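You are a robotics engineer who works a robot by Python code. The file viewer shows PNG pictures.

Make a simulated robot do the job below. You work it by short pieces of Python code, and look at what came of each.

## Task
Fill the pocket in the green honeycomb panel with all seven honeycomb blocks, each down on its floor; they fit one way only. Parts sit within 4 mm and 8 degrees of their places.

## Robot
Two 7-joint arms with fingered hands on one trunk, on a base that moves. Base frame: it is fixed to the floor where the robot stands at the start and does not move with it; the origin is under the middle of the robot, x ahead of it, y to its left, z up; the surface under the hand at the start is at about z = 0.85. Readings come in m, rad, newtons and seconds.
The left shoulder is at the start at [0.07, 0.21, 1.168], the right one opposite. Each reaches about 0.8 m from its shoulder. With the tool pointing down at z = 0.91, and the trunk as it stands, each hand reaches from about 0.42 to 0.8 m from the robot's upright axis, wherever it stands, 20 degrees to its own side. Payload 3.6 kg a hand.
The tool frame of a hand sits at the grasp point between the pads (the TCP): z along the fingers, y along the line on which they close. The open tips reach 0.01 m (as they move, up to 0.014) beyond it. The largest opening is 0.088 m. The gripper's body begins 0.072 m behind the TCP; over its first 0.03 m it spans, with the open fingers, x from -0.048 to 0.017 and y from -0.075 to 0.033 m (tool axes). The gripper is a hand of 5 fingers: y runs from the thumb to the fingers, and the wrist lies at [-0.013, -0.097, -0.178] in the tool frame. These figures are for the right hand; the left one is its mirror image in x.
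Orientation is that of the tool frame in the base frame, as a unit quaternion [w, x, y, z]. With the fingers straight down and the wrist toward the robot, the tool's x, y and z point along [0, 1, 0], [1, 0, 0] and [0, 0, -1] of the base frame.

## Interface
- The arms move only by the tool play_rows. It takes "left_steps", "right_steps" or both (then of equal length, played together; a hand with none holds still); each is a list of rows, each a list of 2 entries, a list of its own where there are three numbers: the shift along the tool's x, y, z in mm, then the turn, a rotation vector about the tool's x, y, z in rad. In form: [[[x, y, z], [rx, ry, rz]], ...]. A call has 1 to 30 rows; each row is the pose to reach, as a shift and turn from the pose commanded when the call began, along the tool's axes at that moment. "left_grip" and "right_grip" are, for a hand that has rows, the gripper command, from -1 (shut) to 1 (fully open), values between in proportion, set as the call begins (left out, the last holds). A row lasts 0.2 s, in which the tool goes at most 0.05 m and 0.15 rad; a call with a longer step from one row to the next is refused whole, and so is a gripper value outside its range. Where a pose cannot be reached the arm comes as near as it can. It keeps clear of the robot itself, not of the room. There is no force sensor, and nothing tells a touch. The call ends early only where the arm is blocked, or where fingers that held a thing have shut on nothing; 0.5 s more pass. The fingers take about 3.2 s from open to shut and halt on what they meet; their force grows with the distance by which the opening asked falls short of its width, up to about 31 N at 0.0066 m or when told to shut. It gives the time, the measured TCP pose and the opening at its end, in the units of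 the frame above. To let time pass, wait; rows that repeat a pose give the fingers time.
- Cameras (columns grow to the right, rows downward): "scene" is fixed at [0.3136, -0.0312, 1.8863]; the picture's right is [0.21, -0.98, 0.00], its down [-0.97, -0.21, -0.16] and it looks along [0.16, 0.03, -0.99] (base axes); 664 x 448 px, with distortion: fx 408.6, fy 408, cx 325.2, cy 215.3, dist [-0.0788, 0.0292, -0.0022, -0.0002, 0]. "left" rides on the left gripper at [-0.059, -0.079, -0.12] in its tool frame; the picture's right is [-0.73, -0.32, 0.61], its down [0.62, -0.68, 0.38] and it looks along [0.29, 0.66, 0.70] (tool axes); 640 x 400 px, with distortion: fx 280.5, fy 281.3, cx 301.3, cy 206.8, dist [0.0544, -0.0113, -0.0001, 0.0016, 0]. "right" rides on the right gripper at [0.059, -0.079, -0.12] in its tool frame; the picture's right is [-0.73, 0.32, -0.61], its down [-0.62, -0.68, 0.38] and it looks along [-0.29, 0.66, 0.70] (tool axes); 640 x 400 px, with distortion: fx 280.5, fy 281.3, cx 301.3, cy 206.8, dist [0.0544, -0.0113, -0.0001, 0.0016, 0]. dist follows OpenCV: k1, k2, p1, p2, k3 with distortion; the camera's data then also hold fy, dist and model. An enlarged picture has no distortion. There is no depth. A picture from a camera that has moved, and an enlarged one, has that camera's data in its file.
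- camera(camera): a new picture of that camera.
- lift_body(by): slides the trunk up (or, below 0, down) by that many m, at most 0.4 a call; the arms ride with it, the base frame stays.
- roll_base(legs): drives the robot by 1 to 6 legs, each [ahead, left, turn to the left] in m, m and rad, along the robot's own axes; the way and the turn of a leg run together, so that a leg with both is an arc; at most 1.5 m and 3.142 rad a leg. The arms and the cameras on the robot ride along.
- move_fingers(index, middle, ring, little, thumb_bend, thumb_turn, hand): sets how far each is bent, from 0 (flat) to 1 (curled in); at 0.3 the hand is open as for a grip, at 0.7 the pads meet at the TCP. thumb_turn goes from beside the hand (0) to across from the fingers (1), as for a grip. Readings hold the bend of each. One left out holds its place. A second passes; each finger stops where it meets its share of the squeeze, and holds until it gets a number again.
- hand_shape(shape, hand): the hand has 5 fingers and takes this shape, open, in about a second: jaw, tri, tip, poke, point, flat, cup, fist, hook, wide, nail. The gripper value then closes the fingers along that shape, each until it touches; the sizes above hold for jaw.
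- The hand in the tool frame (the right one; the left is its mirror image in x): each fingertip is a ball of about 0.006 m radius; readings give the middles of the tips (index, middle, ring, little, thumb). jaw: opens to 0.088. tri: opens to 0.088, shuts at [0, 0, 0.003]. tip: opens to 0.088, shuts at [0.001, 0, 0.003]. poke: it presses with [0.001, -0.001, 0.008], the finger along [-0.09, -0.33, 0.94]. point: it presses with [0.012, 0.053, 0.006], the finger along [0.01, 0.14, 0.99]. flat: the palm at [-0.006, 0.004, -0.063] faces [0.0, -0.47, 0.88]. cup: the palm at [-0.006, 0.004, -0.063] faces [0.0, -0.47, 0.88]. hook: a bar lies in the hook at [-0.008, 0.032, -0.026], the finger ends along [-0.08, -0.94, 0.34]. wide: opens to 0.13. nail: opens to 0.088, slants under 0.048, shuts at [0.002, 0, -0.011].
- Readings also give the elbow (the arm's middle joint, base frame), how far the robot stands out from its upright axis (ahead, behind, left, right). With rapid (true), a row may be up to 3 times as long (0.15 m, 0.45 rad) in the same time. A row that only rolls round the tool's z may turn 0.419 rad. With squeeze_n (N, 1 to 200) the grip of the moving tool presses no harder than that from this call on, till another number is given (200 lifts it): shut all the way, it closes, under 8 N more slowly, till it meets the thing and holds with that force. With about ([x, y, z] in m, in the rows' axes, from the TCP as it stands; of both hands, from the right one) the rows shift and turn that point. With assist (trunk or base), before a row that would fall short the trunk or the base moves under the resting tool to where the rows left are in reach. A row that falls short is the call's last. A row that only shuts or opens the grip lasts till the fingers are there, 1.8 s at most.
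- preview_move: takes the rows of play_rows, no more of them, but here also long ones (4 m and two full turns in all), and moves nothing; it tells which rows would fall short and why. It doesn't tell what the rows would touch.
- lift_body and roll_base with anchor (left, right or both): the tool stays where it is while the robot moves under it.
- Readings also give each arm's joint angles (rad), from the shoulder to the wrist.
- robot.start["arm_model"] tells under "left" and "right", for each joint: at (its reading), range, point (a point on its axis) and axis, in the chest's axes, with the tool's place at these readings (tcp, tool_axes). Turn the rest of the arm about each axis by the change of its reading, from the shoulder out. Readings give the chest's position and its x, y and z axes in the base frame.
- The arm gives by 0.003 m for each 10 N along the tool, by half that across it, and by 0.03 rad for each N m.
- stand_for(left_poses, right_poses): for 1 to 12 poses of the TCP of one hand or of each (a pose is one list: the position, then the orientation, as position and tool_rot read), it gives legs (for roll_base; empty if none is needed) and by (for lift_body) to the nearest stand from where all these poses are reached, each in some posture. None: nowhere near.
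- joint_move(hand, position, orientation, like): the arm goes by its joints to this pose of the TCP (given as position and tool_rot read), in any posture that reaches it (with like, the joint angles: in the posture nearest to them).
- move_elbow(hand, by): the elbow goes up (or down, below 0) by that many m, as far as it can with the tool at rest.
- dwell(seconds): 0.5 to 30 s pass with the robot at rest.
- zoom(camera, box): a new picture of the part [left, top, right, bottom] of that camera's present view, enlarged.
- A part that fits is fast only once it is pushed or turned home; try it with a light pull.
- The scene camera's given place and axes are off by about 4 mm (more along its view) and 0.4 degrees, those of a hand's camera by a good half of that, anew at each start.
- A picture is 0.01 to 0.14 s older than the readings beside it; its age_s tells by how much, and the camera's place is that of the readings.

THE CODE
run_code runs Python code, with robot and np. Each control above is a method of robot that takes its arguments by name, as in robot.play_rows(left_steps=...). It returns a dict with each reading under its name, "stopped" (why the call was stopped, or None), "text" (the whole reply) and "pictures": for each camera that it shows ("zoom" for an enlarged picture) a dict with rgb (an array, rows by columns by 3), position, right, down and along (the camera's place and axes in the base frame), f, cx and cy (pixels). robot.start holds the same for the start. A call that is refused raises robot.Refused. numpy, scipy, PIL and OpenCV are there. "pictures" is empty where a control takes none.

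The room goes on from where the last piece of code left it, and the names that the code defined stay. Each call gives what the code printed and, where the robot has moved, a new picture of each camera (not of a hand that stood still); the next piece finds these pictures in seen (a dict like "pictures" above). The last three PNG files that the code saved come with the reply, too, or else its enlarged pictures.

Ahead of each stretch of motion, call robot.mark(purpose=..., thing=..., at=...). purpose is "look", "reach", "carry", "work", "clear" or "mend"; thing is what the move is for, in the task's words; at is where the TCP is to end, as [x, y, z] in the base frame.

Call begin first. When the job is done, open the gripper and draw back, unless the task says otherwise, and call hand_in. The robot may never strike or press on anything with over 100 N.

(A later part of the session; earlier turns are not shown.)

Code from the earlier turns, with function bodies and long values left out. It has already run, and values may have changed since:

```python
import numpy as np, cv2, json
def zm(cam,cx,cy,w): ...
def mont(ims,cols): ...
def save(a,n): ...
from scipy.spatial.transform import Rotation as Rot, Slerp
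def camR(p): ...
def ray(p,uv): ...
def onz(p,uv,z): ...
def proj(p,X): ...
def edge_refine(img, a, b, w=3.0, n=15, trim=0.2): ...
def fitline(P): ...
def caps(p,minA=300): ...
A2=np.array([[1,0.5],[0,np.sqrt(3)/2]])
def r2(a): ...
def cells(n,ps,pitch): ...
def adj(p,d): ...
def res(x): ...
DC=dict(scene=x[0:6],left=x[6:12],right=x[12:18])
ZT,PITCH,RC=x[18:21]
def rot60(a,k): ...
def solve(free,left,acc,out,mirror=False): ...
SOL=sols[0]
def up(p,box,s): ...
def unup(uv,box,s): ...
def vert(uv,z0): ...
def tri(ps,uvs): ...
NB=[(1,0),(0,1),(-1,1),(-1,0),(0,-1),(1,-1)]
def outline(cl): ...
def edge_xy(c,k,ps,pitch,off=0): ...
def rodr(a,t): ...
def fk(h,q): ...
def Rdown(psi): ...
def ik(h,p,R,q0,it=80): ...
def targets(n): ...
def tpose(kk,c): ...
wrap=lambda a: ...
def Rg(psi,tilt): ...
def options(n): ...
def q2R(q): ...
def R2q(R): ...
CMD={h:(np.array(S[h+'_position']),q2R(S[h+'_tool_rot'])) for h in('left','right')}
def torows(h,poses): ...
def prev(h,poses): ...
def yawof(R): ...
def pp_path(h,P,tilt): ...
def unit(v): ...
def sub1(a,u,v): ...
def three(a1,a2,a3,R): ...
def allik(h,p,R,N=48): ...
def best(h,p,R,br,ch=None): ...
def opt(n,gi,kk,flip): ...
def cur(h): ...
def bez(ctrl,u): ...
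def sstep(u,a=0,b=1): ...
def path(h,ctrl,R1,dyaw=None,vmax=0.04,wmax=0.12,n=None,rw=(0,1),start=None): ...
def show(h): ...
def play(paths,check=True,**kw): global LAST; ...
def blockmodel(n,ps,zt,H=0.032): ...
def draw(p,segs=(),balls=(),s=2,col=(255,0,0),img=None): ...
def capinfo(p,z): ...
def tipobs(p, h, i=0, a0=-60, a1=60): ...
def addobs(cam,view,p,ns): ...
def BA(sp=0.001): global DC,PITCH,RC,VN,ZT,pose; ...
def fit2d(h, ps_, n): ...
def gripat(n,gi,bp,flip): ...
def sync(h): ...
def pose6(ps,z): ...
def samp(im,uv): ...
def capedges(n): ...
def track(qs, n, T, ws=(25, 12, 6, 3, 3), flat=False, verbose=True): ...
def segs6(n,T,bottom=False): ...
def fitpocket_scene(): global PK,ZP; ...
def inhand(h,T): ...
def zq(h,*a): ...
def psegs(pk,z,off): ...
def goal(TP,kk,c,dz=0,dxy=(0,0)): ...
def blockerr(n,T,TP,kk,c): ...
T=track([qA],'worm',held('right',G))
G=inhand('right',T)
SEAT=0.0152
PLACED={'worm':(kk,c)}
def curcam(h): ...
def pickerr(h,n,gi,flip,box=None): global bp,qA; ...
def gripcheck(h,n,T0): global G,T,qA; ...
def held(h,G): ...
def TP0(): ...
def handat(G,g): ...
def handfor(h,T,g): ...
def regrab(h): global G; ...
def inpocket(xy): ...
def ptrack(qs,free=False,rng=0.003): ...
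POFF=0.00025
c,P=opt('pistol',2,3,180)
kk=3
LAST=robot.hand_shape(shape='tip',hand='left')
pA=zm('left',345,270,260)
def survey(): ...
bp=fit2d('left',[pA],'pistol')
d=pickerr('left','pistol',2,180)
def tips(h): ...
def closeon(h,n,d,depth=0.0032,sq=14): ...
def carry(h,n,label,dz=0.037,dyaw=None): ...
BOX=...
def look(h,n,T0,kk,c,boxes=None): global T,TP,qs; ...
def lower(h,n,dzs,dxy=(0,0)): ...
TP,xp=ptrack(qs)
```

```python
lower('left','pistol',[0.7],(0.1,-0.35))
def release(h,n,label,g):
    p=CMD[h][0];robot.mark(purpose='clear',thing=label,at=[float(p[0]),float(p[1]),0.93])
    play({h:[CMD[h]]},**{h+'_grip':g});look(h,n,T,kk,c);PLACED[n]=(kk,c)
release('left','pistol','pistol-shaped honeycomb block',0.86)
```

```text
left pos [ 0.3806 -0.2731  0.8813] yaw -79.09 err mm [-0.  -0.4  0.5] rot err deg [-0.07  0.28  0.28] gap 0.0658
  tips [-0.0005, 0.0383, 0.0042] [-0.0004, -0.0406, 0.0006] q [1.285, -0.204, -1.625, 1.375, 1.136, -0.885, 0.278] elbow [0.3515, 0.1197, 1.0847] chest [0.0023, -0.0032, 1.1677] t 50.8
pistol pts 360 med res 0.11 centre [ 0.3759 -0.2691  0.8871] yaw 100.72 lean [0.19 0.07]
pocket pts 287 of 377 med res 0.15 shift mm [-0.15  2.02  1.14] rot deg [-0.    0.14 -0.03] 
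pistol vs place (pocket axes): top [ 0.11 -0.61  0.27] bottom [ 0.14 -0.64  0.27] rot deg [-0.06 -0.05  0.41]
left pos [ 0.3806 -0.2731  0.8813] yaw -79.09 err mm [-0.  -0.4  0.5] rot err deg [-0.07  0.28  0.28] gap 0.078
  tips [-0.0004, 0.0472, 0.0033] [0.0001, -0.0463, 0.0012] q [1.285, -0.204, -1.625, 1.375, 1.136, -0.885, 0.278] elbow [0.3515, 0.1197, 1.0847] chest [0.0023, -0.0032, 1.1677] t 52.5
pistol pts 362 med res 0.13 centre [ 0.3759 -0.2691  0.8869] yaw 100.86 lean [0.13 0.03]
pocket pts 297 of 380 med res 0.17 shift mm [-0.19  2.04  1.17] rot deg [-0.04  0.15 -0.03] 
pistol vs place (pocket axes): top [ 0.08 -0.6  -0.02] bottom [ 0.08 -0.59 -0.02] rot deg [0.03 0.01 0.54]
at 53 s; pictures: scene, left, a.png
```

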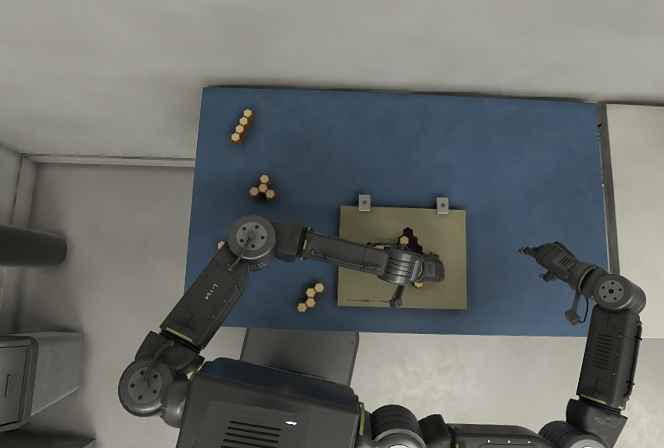

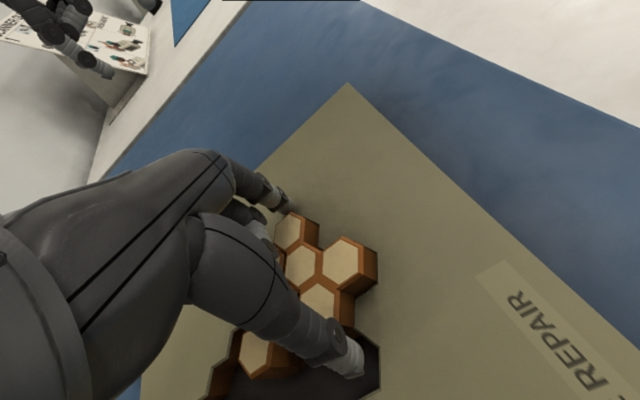

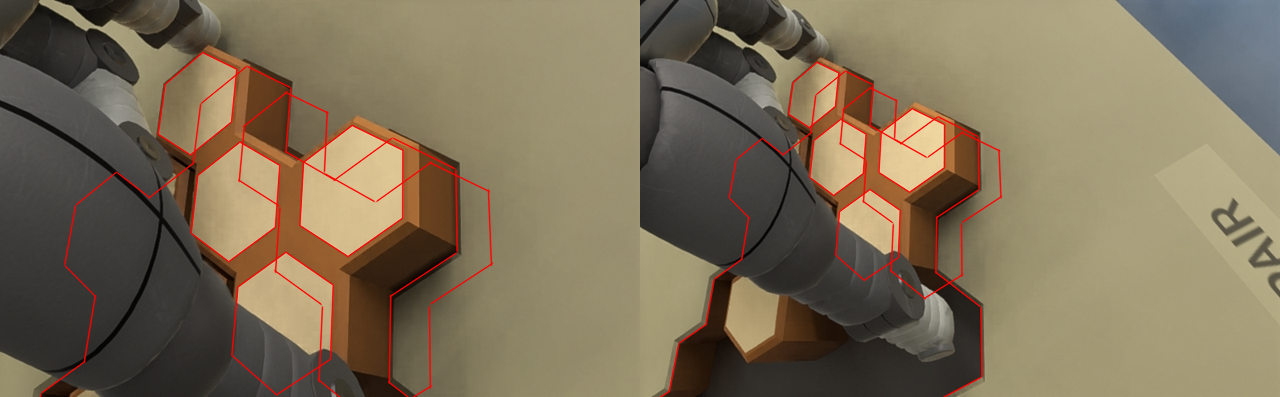

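```python
def reach(h,n,gi,k_,flip,label,tilt=0,dyaw=None,z=0.912,lift=0.09,**kw):
    global c,P,kk,bp,pA
    c,P=opt(n,gi,k_,flip);kk=k_;xy,y=P[0];p0=CMD[h][0];p1=np.r_[xy,z]
    robot.mark(purpose='reach',thing=label,at=[*map(float,xy),0.879])
    pth=path(h,[p0+[0,0,0.06],p0+[0,0,lift],p1+[0,0,0.06],p1],Rg(y,tilt),dyaw=dyaw,vmax=0.042,wmax=0.14,rw=(0.1,1))
    print(len(pth),np.array([np.r_[p,np.degrees(yawof(R))] for p,R in pth])[[0,1,2,3,-3,-2,-1]])
    play({h:pth},**kw)
    uv=proj(robot.camera(camera=h)['pictures'][h],np.r_[xy,ZT])[0]
    pA=zm(h,uv[0]+10,uv[1],280);addobs(h,'l'+n,pA,[n]);bp=fit2d(h,[pA],n)
    save(draw(adj(pA,DC[h]),blockmodel(n,bp,bp[3]),tips(h),s=1),'a.png')
reach('left','wave',1,5,0,'zigzag honeycomb block')
sv=survey()
```

```text
14 [[   0.3805   -0.2725    0.8948  -79.3759]
 [   0.3779   -0.2665    0.9203  -81.9546]
 [   0.3717   -0.2523    0.9357  -89.947 ]
 [   0.3647   -0.2361    0.9442  -97.9394]
 [   0.2795   -0.0407    0.9391 -161.8777]
 [   0.2703   -0.0196    0.9246 -166.8108]
 [   0.2682   -0.0148    0.912  -167.8505]]
left pos [ 0.2655 -0.0158  0.9107] yaw -167.82 err mm [-2.7 -1.  -1.3] rot err deg [-0.07 -0.09  0.03] gap 0.078
  tips [-0.0004, 0.0472, 0.0033] [0.0001, -0.0463, 0.0012] q [1.525, 0.325, -1.785, 2.009, 2.08, -1.211, -1.41] elbow [0.3686, 0.2809, 1.1481] chest [0.0022, -0.0016, 1.167] t 56.1
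wave 3 caps; shift [1.31 2.54 0.09 0.27] rms 0.19895940702891118
worm vs place (pocket axes): top [-0.24 -1.15 -0.  ] bottom [-0.24 -1.15 -0.  ] rot deg [-0.    0.   -1.49]
arch vs place (pocket axes): top [ 0.82 -0.2   0.  ] bottom [ 0.82 -0.2   0.  ] rot deg [-0.   -0.   -0.01]
pistol vs place (pocket axes): top [ 0.1  -0.61  0.  ] bottom [ 0.1  -0.61  0.  ] rot deg [-0.   -0.    0.57]
at 56 s; pictures: scene, left, a.png, b.png
```

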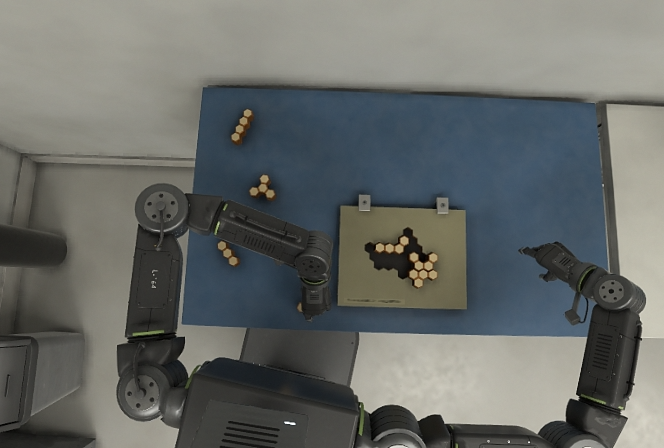

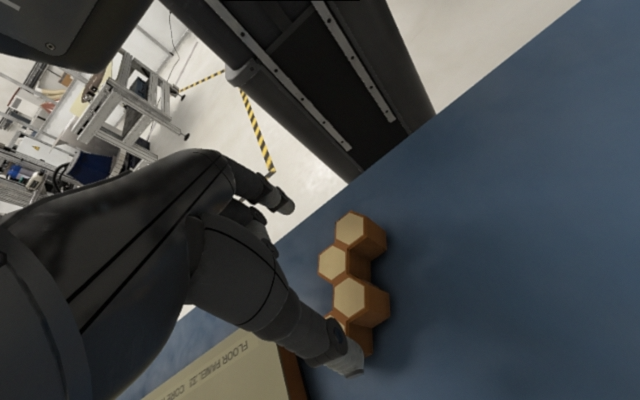

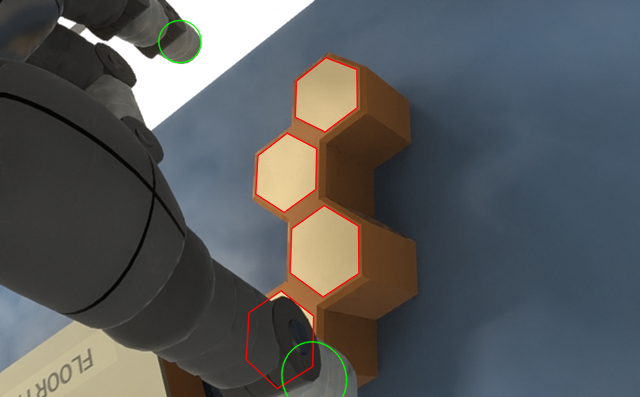

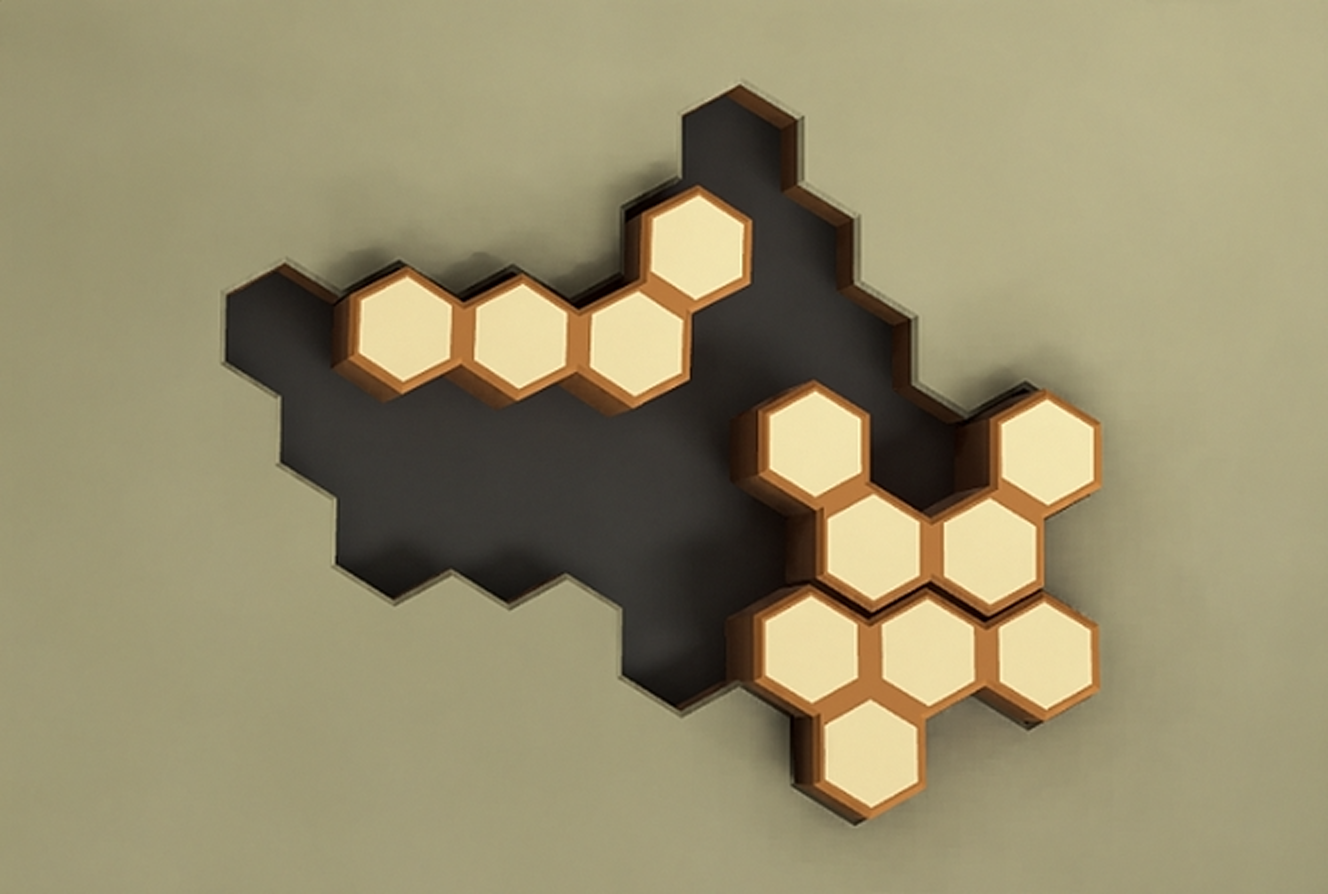

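```python
import io,contextlib
def quiet(f,*a,**k):
    with contextlib.redirect_stdout(io.StringIO()): return f(*a,**k)
quiet(BA,sp=0.00002);print(DC['left'],ZT);fitpocket_scene()
def descend(h,n,gi,flip,depth,g,tilt=0):
    global bp,d
    bp=fit2d(h,[pA],n);xy,y=gripat(n,gi,bp,flip);pc,Rc=curcam(h)
    e=(pc+cur(h)[0])/2-CMD[h][0];print('offset',e)
    p1=np.r_[xy,bp[3]-depth]-0.8*e+Rdown(y)[:,1]*0.0006
    play({h:path(h,[p1+[0,0,0.024],p1],Rg(y,tilt),n=4)},**({} if g is None else {h+'_grip':g}))
    d=pickerr(h,n,gi,flip)
descend('left','wave',1,0,0.0045,0.4)
```

```text
[ 0.0011 -0.0015  0.0021 -0.0003  0.0005 -0.0006] 0.8816214100756378
pocket [ 0.4148 -0.2179] -79.6968215054471 0.8701568067133144 0.23903969369044578
wave 3 caps; shift [0.42 1.05 0.06 0.23] rms 0.19825796369070128
offset [-0.0022 -0.0003 -0.0008]
left pos [ 0.2678 -0.0144  0.8798] yaw -167.82 err mm [-2.3 -1.3  1.8] rot err deg [-0.07 -0.09 -0.  ] gap 0.063
  tips [-0.0001, 0.0364, 0.0038] [-0.0001, -0.0379, 0.0032] q [1.464, 0.321, -1.827, 1.97, 2.018, -1.192, -1.445] elbow [0.3699, 0.2794, 1.1291] chest [0.0022, -0.0016, 1.167] t 57.4
wave pts 142 med res 0.10 centre [ 0.2698 -0.0151  0.8817] yaw 132.08 lean [0. 0.]
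grip point (top) from TCP, hand-yaw axes mm [ 0.92  0.15 -1.91] yaw err -0.17450941979411677
at 57 s; pictures: scene, left, a.png
```

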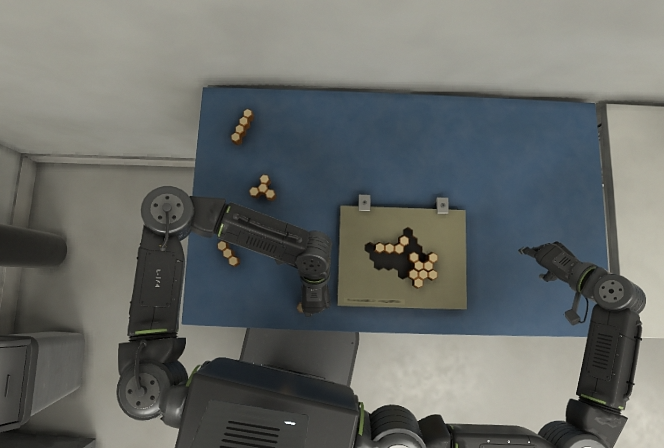

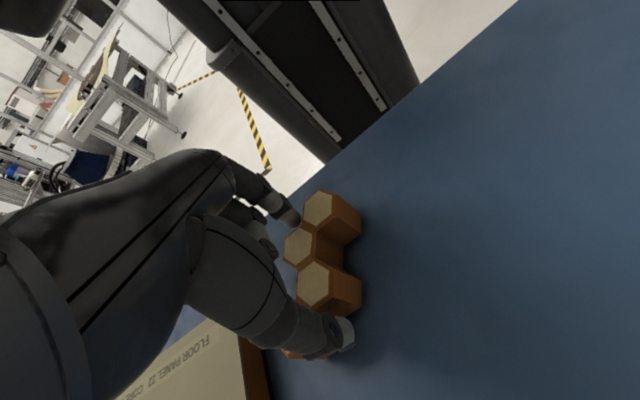

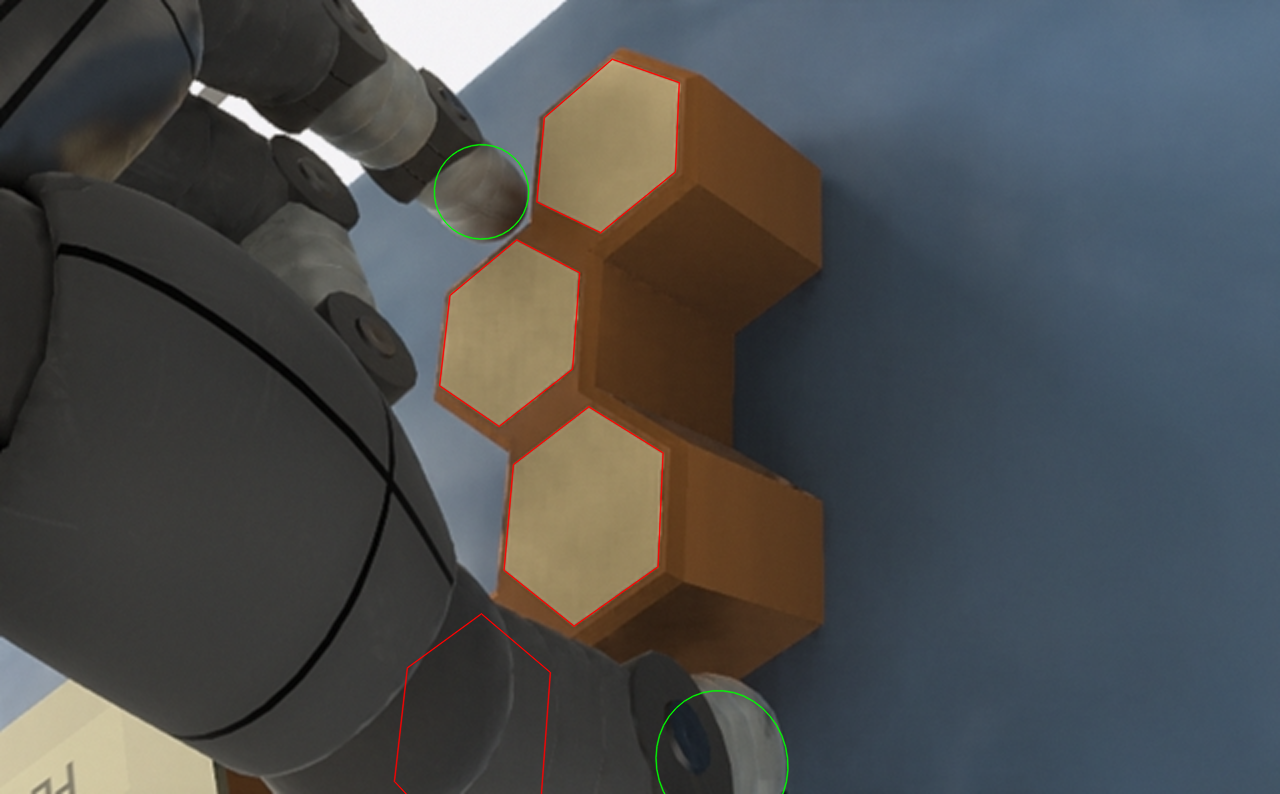

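```python
closeon('left','wave',d,0.0036)
assert 0.035<LAST['left_finger_gap']<0.05 and T[1][2,2]>0.998
carry('left','wave','zigzag honeycomb block',dz=0.0355)
```

```text
left pos [ 0.2678 -0.015   0.8766] yaw -167.82 err mm [-1.8 -0.8  0.3] rot err deg [-0.07 -0.09 -0.  ] gap 0.0414
  tips [0.0, 0.0241, 0.0033] [-0.0006, -0.0288, 0.0028] q [1.461, 0.316, -1.829, 1.967, 2.014, -1.19, -1.447] elbow [0.3689, 0.28, 1.1281] chest [0.0022, -0.0016, 1.167] t 58.8
wave pts 134 med res 0.09 centre [ 0.2697 -0.0141  0.8814] yaw 132.51 lean [-0.09  0.12]
TCP in block [30.6 11.4 -3.7] tips [array([42.7, 32.2, -6.9]), array([ 16.6, -13.8,  -6.5])]
15 [[   0.2696   -0.0143    0.8887 -167.8175]
 [   0.2716   -0.0173    0.9132 -166.9377]
 [   0.2799   -0.0301    0.9327 -159.4464]
 [   0.2889   -0.0437    0.9409 -151.8541]
 [   0.3708   -0.1693    0.9497  -91.1159]
 [   0.3816   -0.1857    0.9441  -83.5236]
 [   0.3896   -0.198     0.9302  -79.939 ]
 [   0.3903   -0.1991    0.9179  -79.939 ]]
left pos [ 0.3889 -0.1997  0.9195] yaw -79.90 err mm [-1.4 -0.6  1.6] rot err deg [-0.15 -0.03  0.04] gap 0.0376
  tips [0.0005, 0.0243, 0.0034] [0.0002, -0.0301, 0.0014] q [1.798, -0.061, -2.016, 1.672, 1.456, -0.483, 0.475] elbow [0.3712, 0.1673, 1.2252] chest [0.002, -0.0028, 1.1679] t 62.4
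wave pts 287 med res 0.11 centre [ 0.389  -0.1958  0.9241] yaw -140.77 lean [-0.77 -0.11]
pocket pts 308 of 434 med res 0.16 shift mm [0.46 1.32 0.94] rot deg [-0.13  0.13 -0.05] 
wave vs place (pocket axes): top [-1.   -1.5  37.76] bottom [-1.04 -1.   37.76] rot deg [ 0.93  0.08 -1.04]
at 62 s; pictures: scene, left, a.png
```

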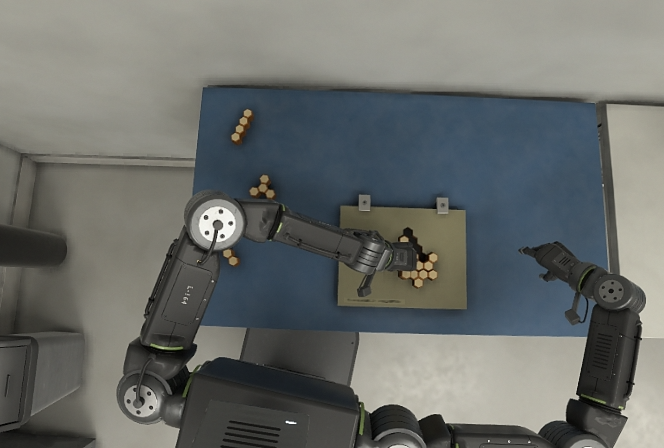

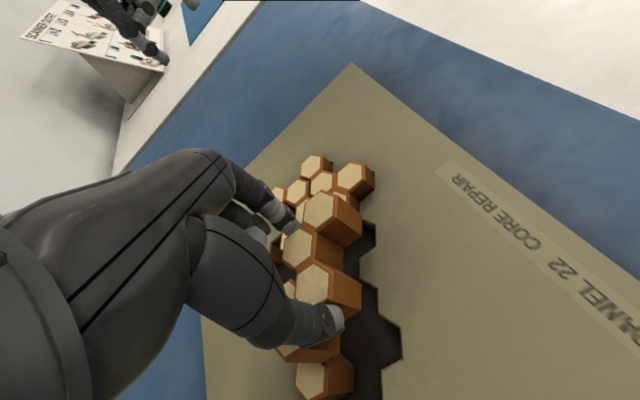

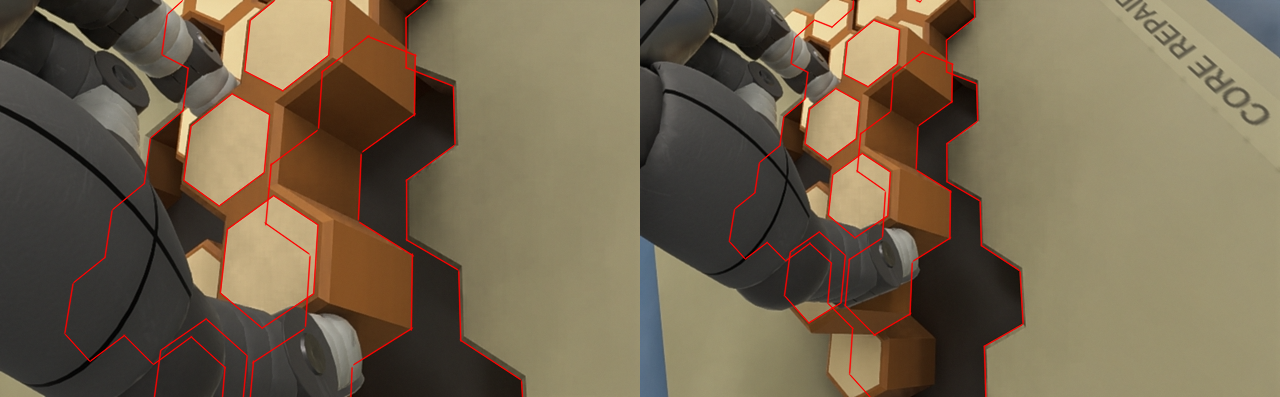

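```python
lower('left','wave',[34.5,29,23,19.3],(-0.5,-1.0))
```

```text
left pos [ 0.3894 -0.201   0.9003] yaw -78.86 err mm [-1.4 -1.4  0.9] rot err deg [-0.12  0.2   0.04] gap 0.0377
  tips [0.0005, 0.0243, 0.0034] [0.0001, -0.0301, 0.0032] q [1.655, -0.03, -1.937, 1.644, 1.356, -0.579, 0.461] elbow [0.3766, 0.173, 1.1841] chest [0.0021, -0.0027, 1.168] t 63.5
wave pts 292 med res 0.13 centre [ 0.3886 -0.1967  0.9047] yaw -138.75 lean [0.69 0.34]
pocket pts 190 of 274 med res 0.18 shift mm [-0.28  1.83  0.4 ] rot deg [0.04 0.01 0.12] 
wave vs place (pocket axes): top [ 0.3  -1.21 18.93] bottom [ 0.43 -1.61 18.93] rot deg [-0.74 -0.24  0.82]
at 64 s; pictures: scene, left, a.png
```

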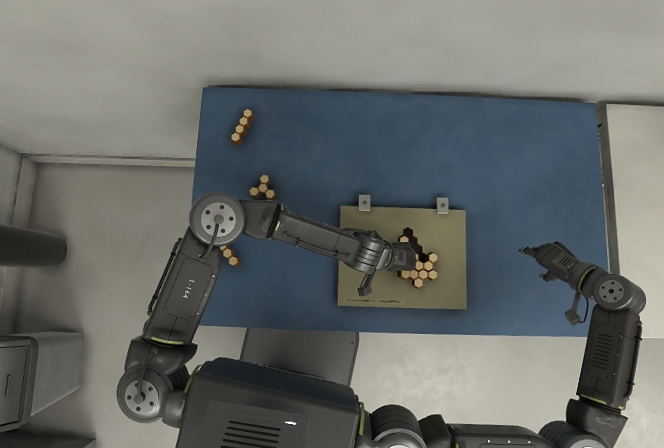

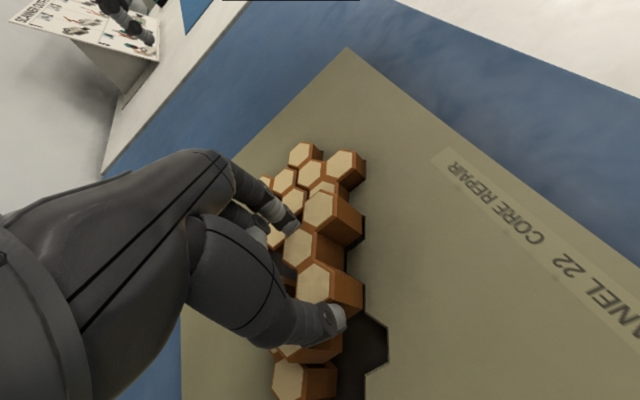

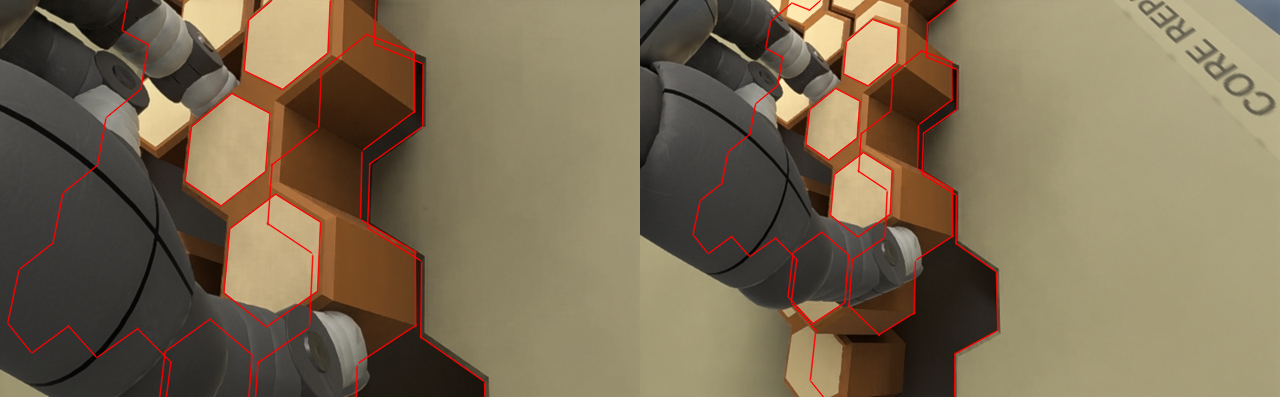

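```python
BOX['left']=[(330,255,230),(370,275,380),(390,340,190),(280,350,160),(350,190,170)]
look('left','wave',T,kk,c)
lower('left','wave',[18.3,16,12.5,8,3.5,0.8,0],(-0.05,-0.6))
```

```text
wave pts 303 med res 0.09 centre [ 0.3887 -0.1968  0.9047] yaw -138.74 lean [0.59 0.35]
pocket pts 238 of 519 med res 0.17 shift mm [-0.46  1.79  0.78] rot deg [-0.16  0.02  0.01] 
wave vs place (pocket axes): top [ 0.48 -1.08 18.59] bottom [ 0.53 -1.4  18.59] rot deg [-0.59 -0.08  0.95]
left pos [ 0.3902 -0.1993  0.8813] yaw -79.79 err mm [-0.9 -0.3  0.5] rot err deg [-0.14  0.22  0.07] gap 0.0377
  tips [0.0005, 0.0243, 0.0034] [0.0001, -0.0301, 0.0032] q [1.567, -0.017, -1.909, 1.623, 1.297, -0.611, 0.417] elbow [0.3786, 0.1787, 1.157] chest [0.002, -0.0028, 1.1682] t 65.2
wave pts 308 med res 0.10 centre [ 0.3905 -0.1968  0.885 ] yaw -139.56 lean [0.21 0.23]
pocket pts 273 of 469 med res 0.20 shift mm [ 0.84  0.57 -0.61] rot deg [-0.01 -0.03  0.04] 
wave vs place (pocket axes): top [-0.7  -0.28  0.23] bottom [-0.6  -0.43  0.23] rot deg [-0.28 -0.18  0.1 ]
at 65 s; pictures: scene, left, a.png
```

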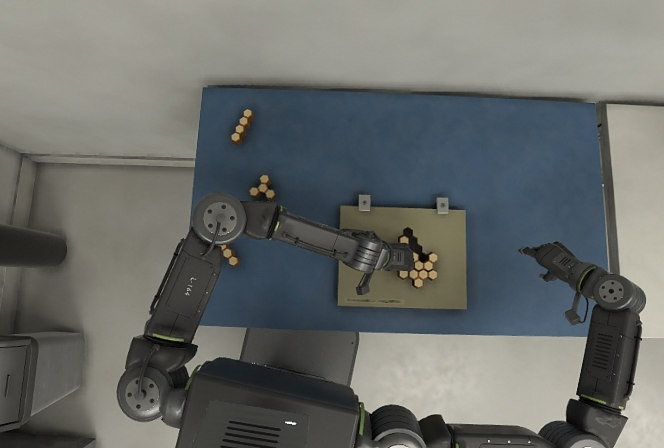

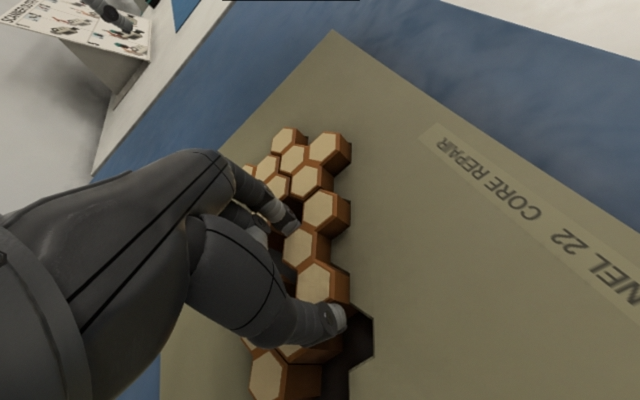

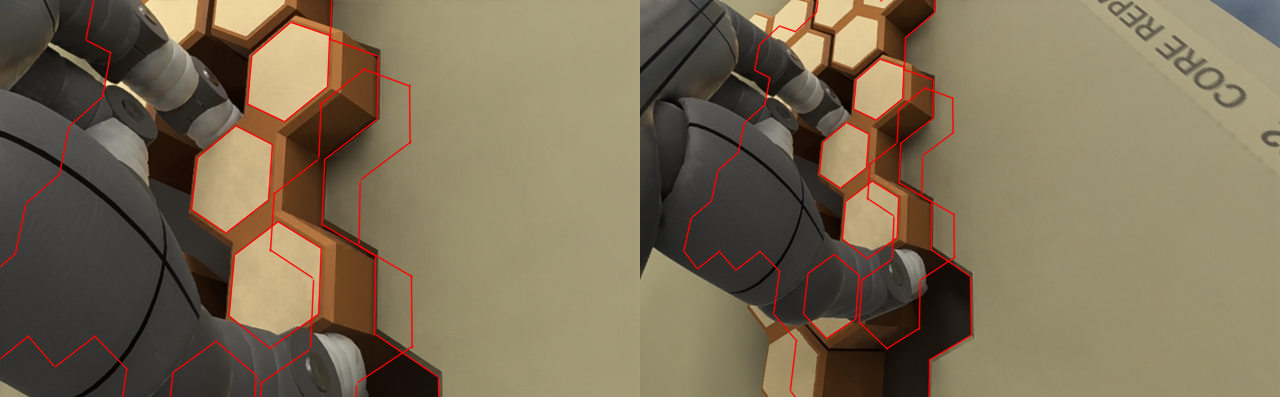

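```python
def release_lift(h,n,label,g):
    p,R=CMD[h];robot.mark(purpose='clear',thing=label,at=[float(p[0]),float(p[1]),float(p[2]+0.028)])
    play({h:[(p+[0,0,z/1000],R) for z in(0,0,0,0,3,14,28)]},**{h+'_grip':g});look(h,n,T,kk,c);PLACED[n]=(kk,c)
release_lift('left','wave','zigzag honeycomb block',0.27)
assert abs(T[0][2]-0.886)<0.004
def reach(h,n,gi,k_,flip,label,tilt=0,dyaw=None,z=0.912,**kw):
    global c,P,kk,bp,pA
    c,P=opt(n,gi,k_,flip);kk=k_;xy,y=P[0];p0=CMD[h][0];p1=np.r_[xy,z]+[0.0012,0.0004,0]
    robot.mark(purpose='reach',thing=label,at=[*map(float,xy),0.879])
    pth=path(h,[p0+[0,0,0.05],p1+[0,0,0.055],p1],Rg(y,tilt),dyaw=dyaw,vmax=0.044,wmax=0.14)
    print(len(pth),np.array([np.r_[p,np.degrees(yawof(R))] for p,R in pth])[[0,1,2,-3,-2,-1]])
    play({h:pth},**kw)
    uv=proj(robot.camera(camera=h)['pictures'][h],np.r_[xy,ZT])[0]
    pA=zm(h,uv[0]+10,uv[1],280);addobs(h,'l'+n,pA,[n]);bp=fit2d(h,[pA],n)
    save(draw(adj(pA,DC[h]),blockmodel(n,bp,bp[3]),tips(h),s=1),'a.png')
reach('left','bar3',0,5,0,'three-cell honeycomb block',left_grip=1)
sv=survey()
```

```text
left pos [ 0.3906 -0.1992  0.9095] yaw -79.79 err mm [-0.5 -0.2  0.7] rot err deg [-0.12  0.1   0.07] gap 0.0596
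  tips [0.0014, 0.0337, 0.004] [0.0003, -0.035, 0.0029] q [1.614, -0.002, -1.864, 1.655, 1.349, -0.653, 0.403] elbow [0.3771, 0.1822, 1.1725] chest [0.0019, -0.0028, 1.1682] t 67.9
wave pts 325 med res 0.11 centre [ 0.3903 -0.1959  0.8867] yaw -140.07 lean [-0.11  0.05]
pocket pts 347 of 625 med res 0.19 shift mm [0.56 1.59 1.37] rot deg [-0.03  0.07 -0.04] 
wave vs place (pocket axes): top [-0.57 -0.25 -0.03] bottom [-0.54 -0.15 -0.03] rot deg [ 0.18 -0.05 -0.34]
13 [[   0.3907   -0.196     0.916   -82.3548]
 [   0.3876   -0.1752    0.928   -87.1789]
 [   0.3818   -0.1358    0.938   -92.2768]
 [   0.3342    0.1877    0.9321 -122.6231]
 [   0.3312    0.2085    0.9198 -127.4454]
 [   0.3307    0.2115    0.912  -129.9458]]
left pos [0.3285 0.2119 0.9143] yaw -129.62 err mm [-2.2  0.4  2.3] rot err deg [-0.25 -0.03  0.32] gap 0.0824
  tips [-0.0004, 0.0502, 0.0016] [-0.0003, -0.0499, 0.0008] q [1.508, 1.22, -1.759, 2.122, 2.082, -1.274, -1.515] elbow [0.2024, 0.4873, 1.1535] chest [0.0036, -0.0015, 1.1677] t 71.0
bar3 3 caps; shift [-0.3   0.68 -0.08  0.59] rms 0.1791623337345663
worm vs place (pocket axes): top [-0.24 -1.15 -0.  ] bottom [-0.24 -1.15 -0.  ] rot deg [-0.   0.  -1.5]
arch vs place (pocket axes): top [ 0.82 -0.2   0.  ] bottom [ 0.82 -0.2   0.  ] rot deg [-0. -0. -0.]
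pistol vs place (pocket axes): top [ 0.15 -0.61  0.  ] bottom [ 0.15 -0.61  0.  ] rot deg [-0.  -0.   0.6]
wave vs place (pocket axes): top [-0.61 -0.22  0.  ] bottom [-0.61 -0.22  0.  ] rot deg [-0.   -0.   -0.32]
at 71 s; pictures: scene, left, a.png, b.png
```

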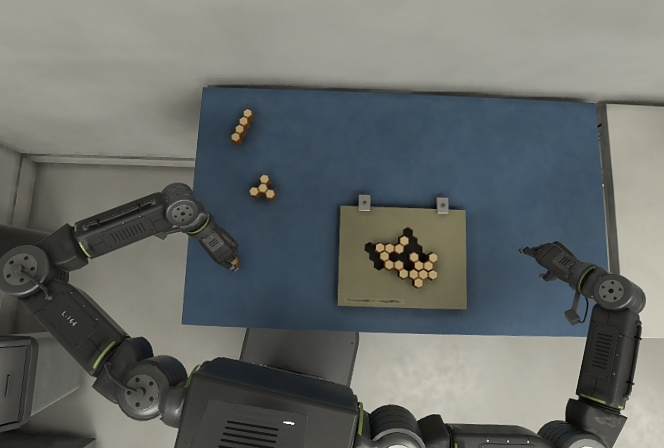

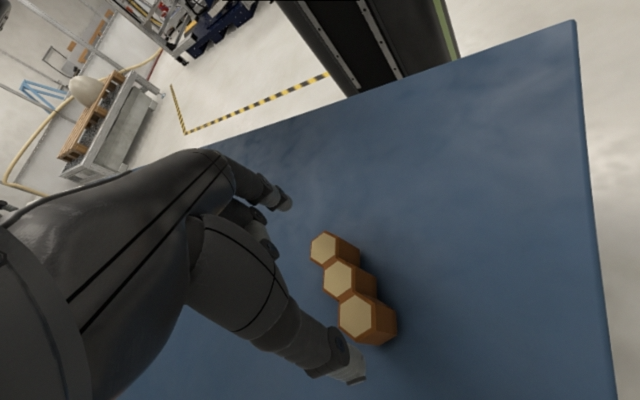

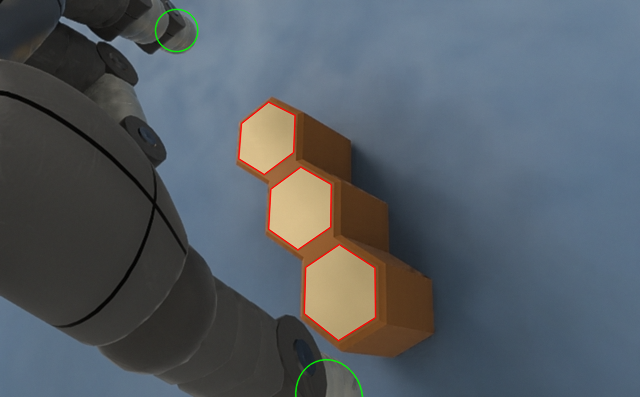

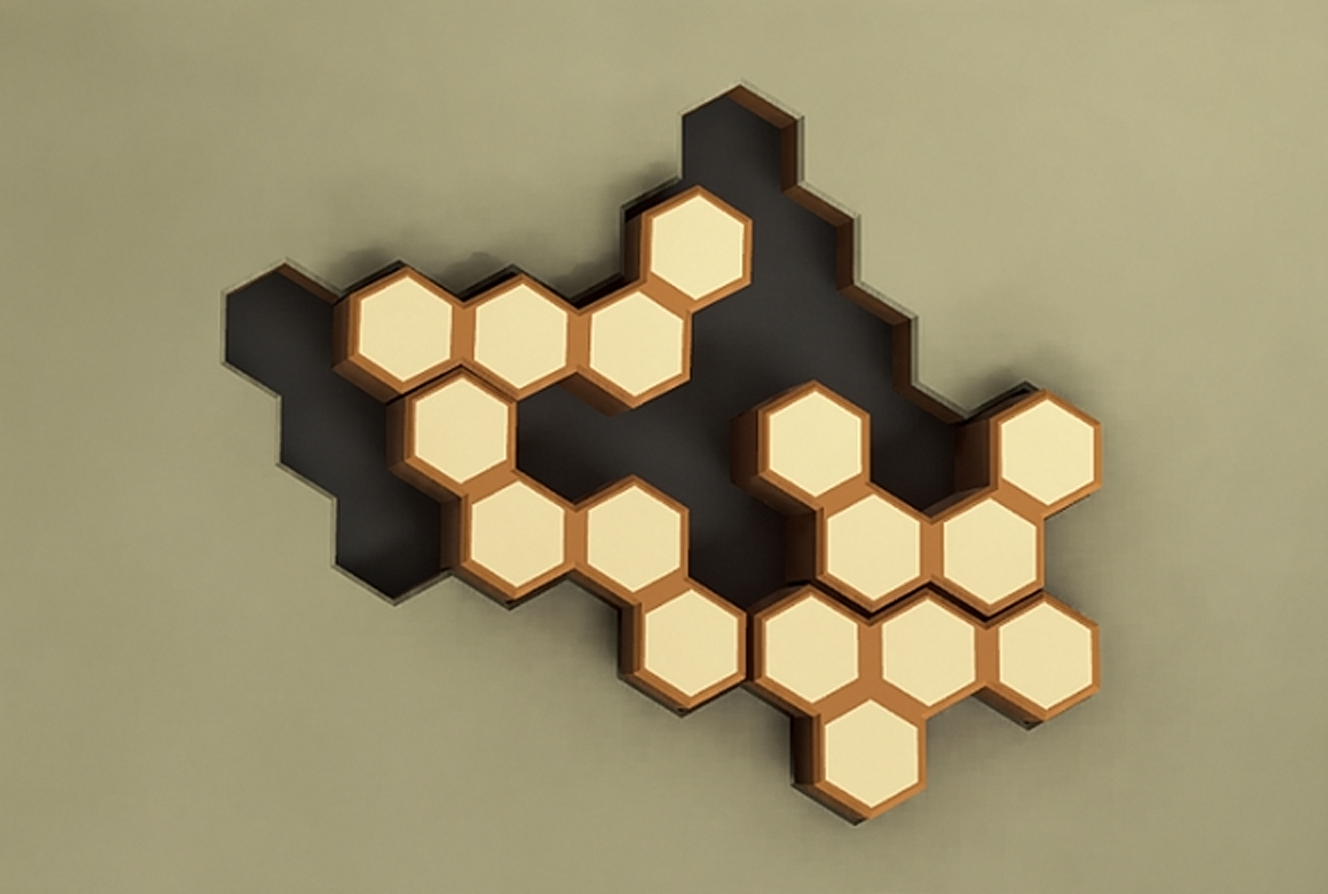

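```python
from scipy.optimize import linprog
def window(n,sv,wall=True):
    t,R=TP0();TPs=(t-[0,0,0.0007],R);cl=SOL[n][1];cm=(np.array(cl)@A2.T*PITCH).mean(0);A=[];b=[];lab=[]
    for c_,k in outline(cl):
        nb=(c_[0]+NB[k][0],c_[1]+NB[k][1]);a0,a1,nn=edge_xy(c_,k,np.zeros(3),PITCH,0)
        own=[m for m in SOL if nb in SOL[m][1]]
        for p in(a0,a1):
            if not own:
                gap=0.75 if wall else 3
            elif own[0] in sv:
                g=goal(TPs,*PLACED[own[0]]);X=TPs[0]+R@np.r_[p,SEAT];T_=sv[own[0]];gap=1+1000*(R.T@(T_[0]+T_[1]@g[1].T@(X-g[0])-X))[:2]@nn
            else: continue
            r=(p-cm)*1000;A.append([nn[0],nn[1],np.radians(1)*(r[0]*nn[1]-r[1]*nn[0]),1]);b.append(gap);lab.append(own[0] if own else 'wall')
    s=linprog([0,0,0,-1],A_ub=A,b_ub=b,bounds=[(None,None)]*4);sl=np.array(b)-np.array(A)[:,:3]@s.x[:3]
    print(n,'best dx,dy,deg,gap',np.round(s.x,2),{l:round(float(min(v for v,m in zip(sl,lab) if m==l)),2) for l in set(lab)});return s.x
for n in('bar3','bar4','prop'): window(n,sv)
descend('left','bar3',0,0,0.003,None)
```

```text
bar3 best dx,dy,deg,gap [-0.14 -0.08 -0.12  0.55] {'wave': 0.55, 'wall': 0.55, 'worm': 0.55}
bar4 best dx,dy,deg,gap [ 0.1  -0.4   0.53  0.5 ] {'arch': 0.5, 'wall': 0.5, 'worm': 0.6}
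prop best dx,dy,deg,gap [-0.28 -1.14 -0.62  0.28] {'arch': 0.43, 'wave': 0.28, 'pistol': 0.77, 'worm': 0.28}
bar3 3 caps; shift [-0.3   0.68 -0.08  0.59] rms 0.1791623337345663
offset [-0.0026  0.0009  0.0025]
left pos [0.3285 0.2115 0.8796] yaw -129.73 err mm [-2.4  0.9  2.4] rot err deg [-0.07  0.15  0.29] gap 0.0824
  tips [-0.0004, 0.0502, 0.0016] [-0.0003, -0.0499, 0.0008] q [1.429, 1.187, -1.784, 2.077, 2.028, -1.213, -1.555] elbow [0.2083, 0.4833, 1.1422] chest [0.0035, -0.0013, 1.1678] t 72.1
bar3 pts 131 med res 0.11 centre [0.33   0.2119 0.8816] yaw -129.99 lean [0. 0.]
grip point (top) from TCP, hand-yaw axes mm [ 0.39  0.19 -2.05] yaw err -0.34979223812685223
at 72 s; pictures: scene, left, a.png
```

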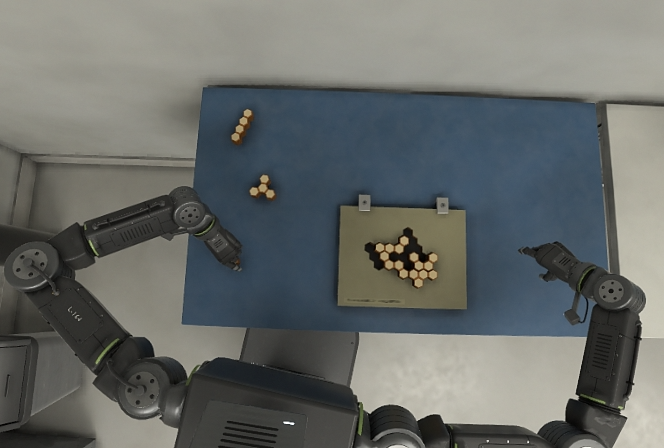

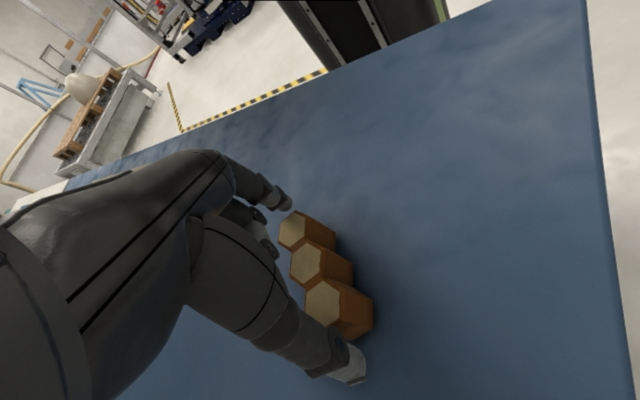

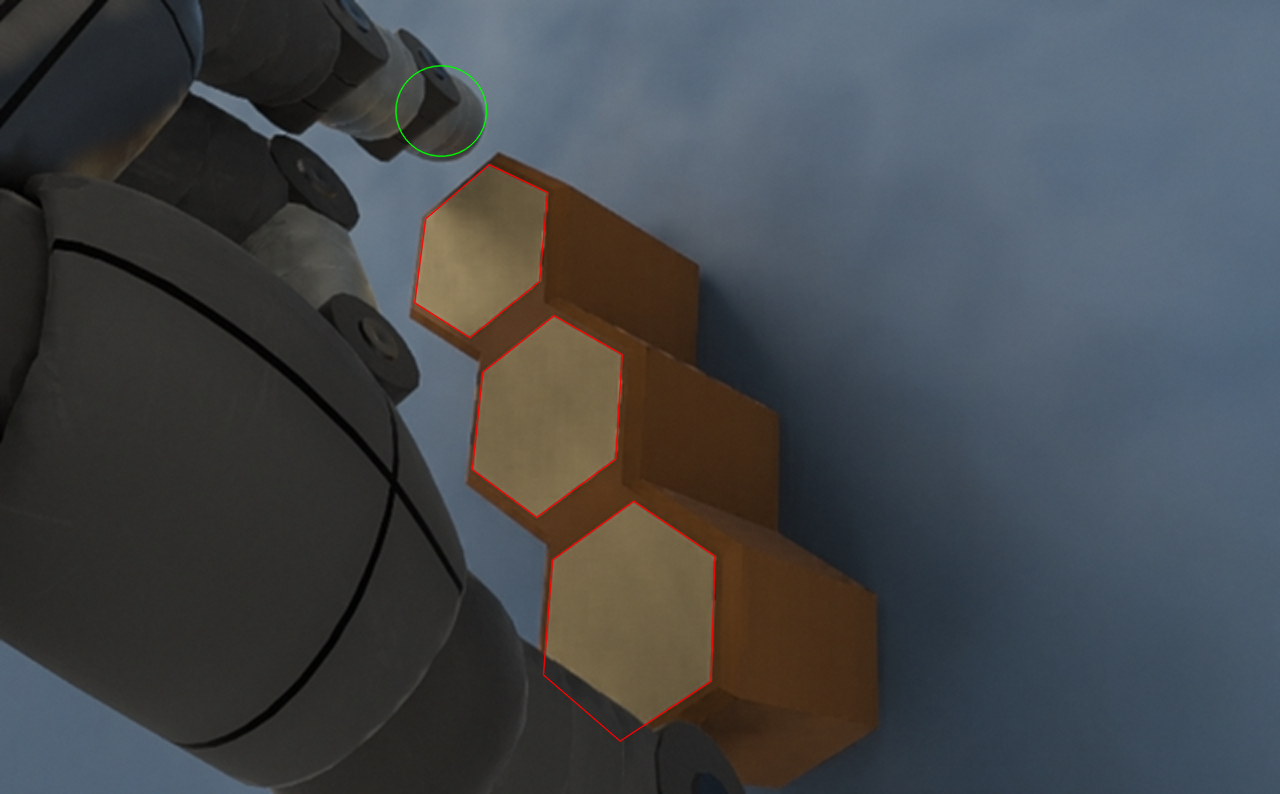

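```python
track0=track
def track(qs,*a,**k): return track0([dict(q,rgb=q['rgb'].astype(float)*1.35) for q in qs],*a,**k)
closeon('left','bar3',d-CMD['left'][1][:,1]*0.0004,0.0027)
assert 0.058<LAST['left_finger_gap']<0.074 and T[1][2,2]>0.998
CMD['left']=(CMD['left'][0]+[-0.0012,0,0.001],CMD['left'][1])
carry('left','bar3','three-cell honeycomb block',dz=0.0365)
```

```text
left pos [0.3298 0.2094 0.8782] yaw -129.73 err mm [-1.1 -0.6  1.7] rot err deg [0.04 0.11 0.29] gap 0.0677
  tips [-0.0006, 0.0411, 0.0046] [-0.0005, -0.0371, 0.0029] q [1.468, 1.178, -1.829, 2.075, 2.039, -1.199, -1.559] elbow [0.2129, 0.4807, 1.1433] chest [0.0032, -0.0012, 1.1671] t 75.0
bar3 pts 126 med res 0.11 centre [0.3292 0.208  0.8823] yaw -130.16 lean [-0.09  0.44]
TCP in block [21.4 -0.  -2.5] tips [array([62.4, -0.2, -7.2]), array([-15.7,  -0.9,  -5.2])]
14 [[   0.3298    0.2099    0.8892 -130.0233]
 [   0.3307    0.2054    0.9119 -130.0769]
 [   0.336     0.1798    0.9339 -130.8795]
 [   0.3429    0.147     0.9437 -131.8552]
 [   0.3928   -0.0919    0.9512 -138.0608]
 [   0.3998   -0.1254    0.9445 -138.8817]
 [   0.4036   -0.1436    0.9315 -139.1202]
 [   0.404    -0.1453    0.9201 -139.1202]]
left pos [ 0.4051 -0.1468  0.9213] yaw -139.03 err mm [ 1.1 -1.5  1.2] rot err deg [-0.14  0.09  0.09] gap 0.0677
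  tips [-0.0006, 0.0411, 0.0046] [-0.0005, -0.0371, 0.0029] q [1.491, -0.012, -1.679, 1.267, 2.149, -1.216, -1.292] elbow [0.3772, 0.1776, 1.1364] chest [0.0019, -0.0032, 1.1657] t 78.2
bar3 pts 271 med res 0.13 centre [ 0.4041 -0.1476  0.9232] yaw -139.53 lean [ 0.38 -0.09]
pocket pts 334 of 454 med res 0.15 shift mm [1.21 0.42 0.59] rot deg [-0.1   0.07  0.06] 
bar3 vs place (pocket axes): top [ 1.19  0.72 37.34] bottom [ 1.06  0.57 37.34] rot deg [-0.27  0.23  0.11]
at 78 s; pictures: scene, left, a.png
```

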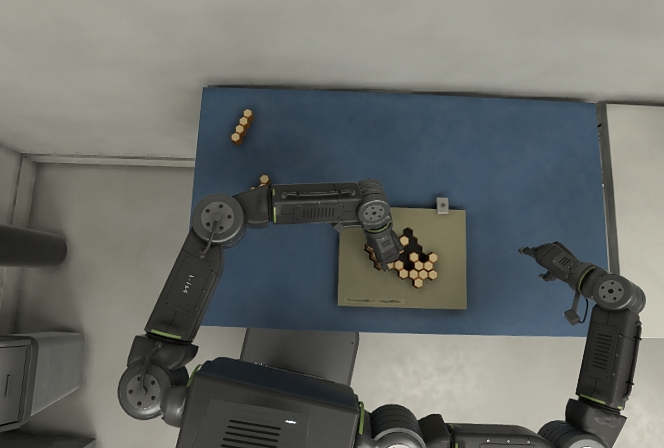

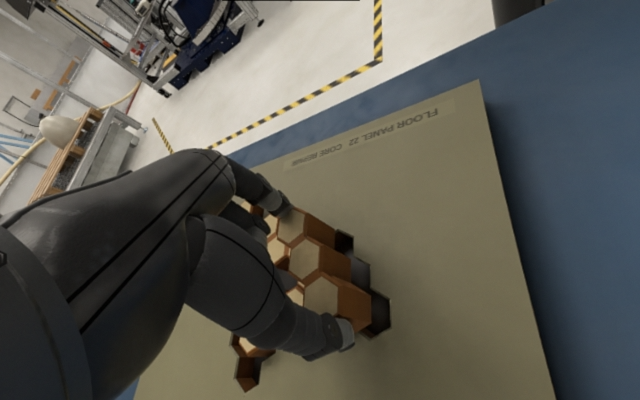

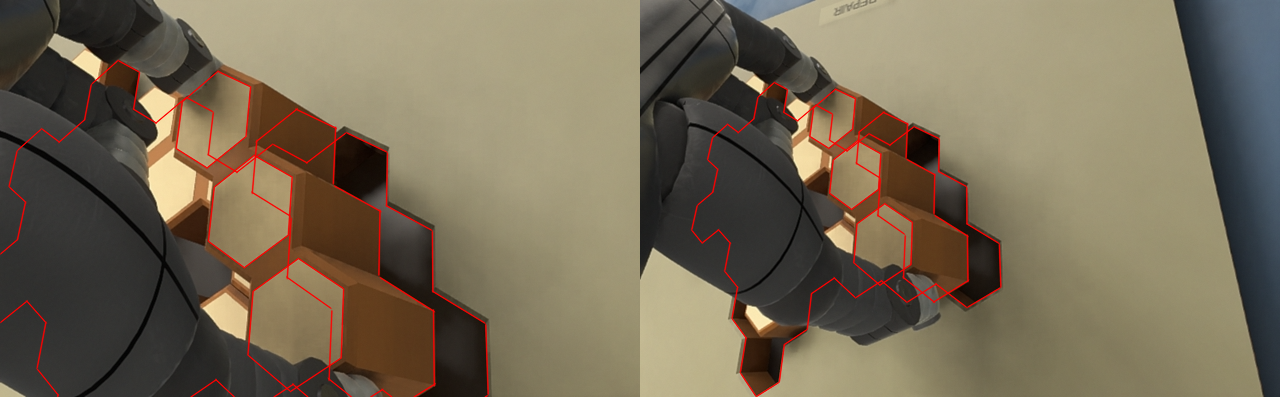

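```python
lower('left','bar3',[35,30,23.5,19.3],(-0.7,-0.4))
```

```text
left pos [ 0.4025 -0.1449  0.9028] yaw -139.03 err mm [-0.  -1.2  0.8] rot err deg [0.1  0.25 0.2 ] gap 0.0677
  tips [-0.0006, 0.0411, 0.0046] [-0.0005, -0.0371, 0.0029] q [1.464, -0.012, -1.712, 1.267, 2.142, -1.182, -1.314] elbow [0.3728, 0.1795, 1.1281] chest [0.0032, -0.0026, 1.1691] t 79.4
bar3 pts 260 med res 0.12 centre [ 0.4016 -0.1466  0.9048] yaw -139.46 lean [ 0.32 -0.18]
pocket pts 305 of 493 med res 0.18 shift mm [ 0.88 -0.09  0.01] rot deg [0.02 0.06 0.06] 
bar3 vs place (pocket axes): top [-0.7  -1.09 19.36] bottom [-0.81 -1.21 19.36] rot deg [-0.23  0.2   0.18]
at 79 s; pictures: scene, left, a.png
```

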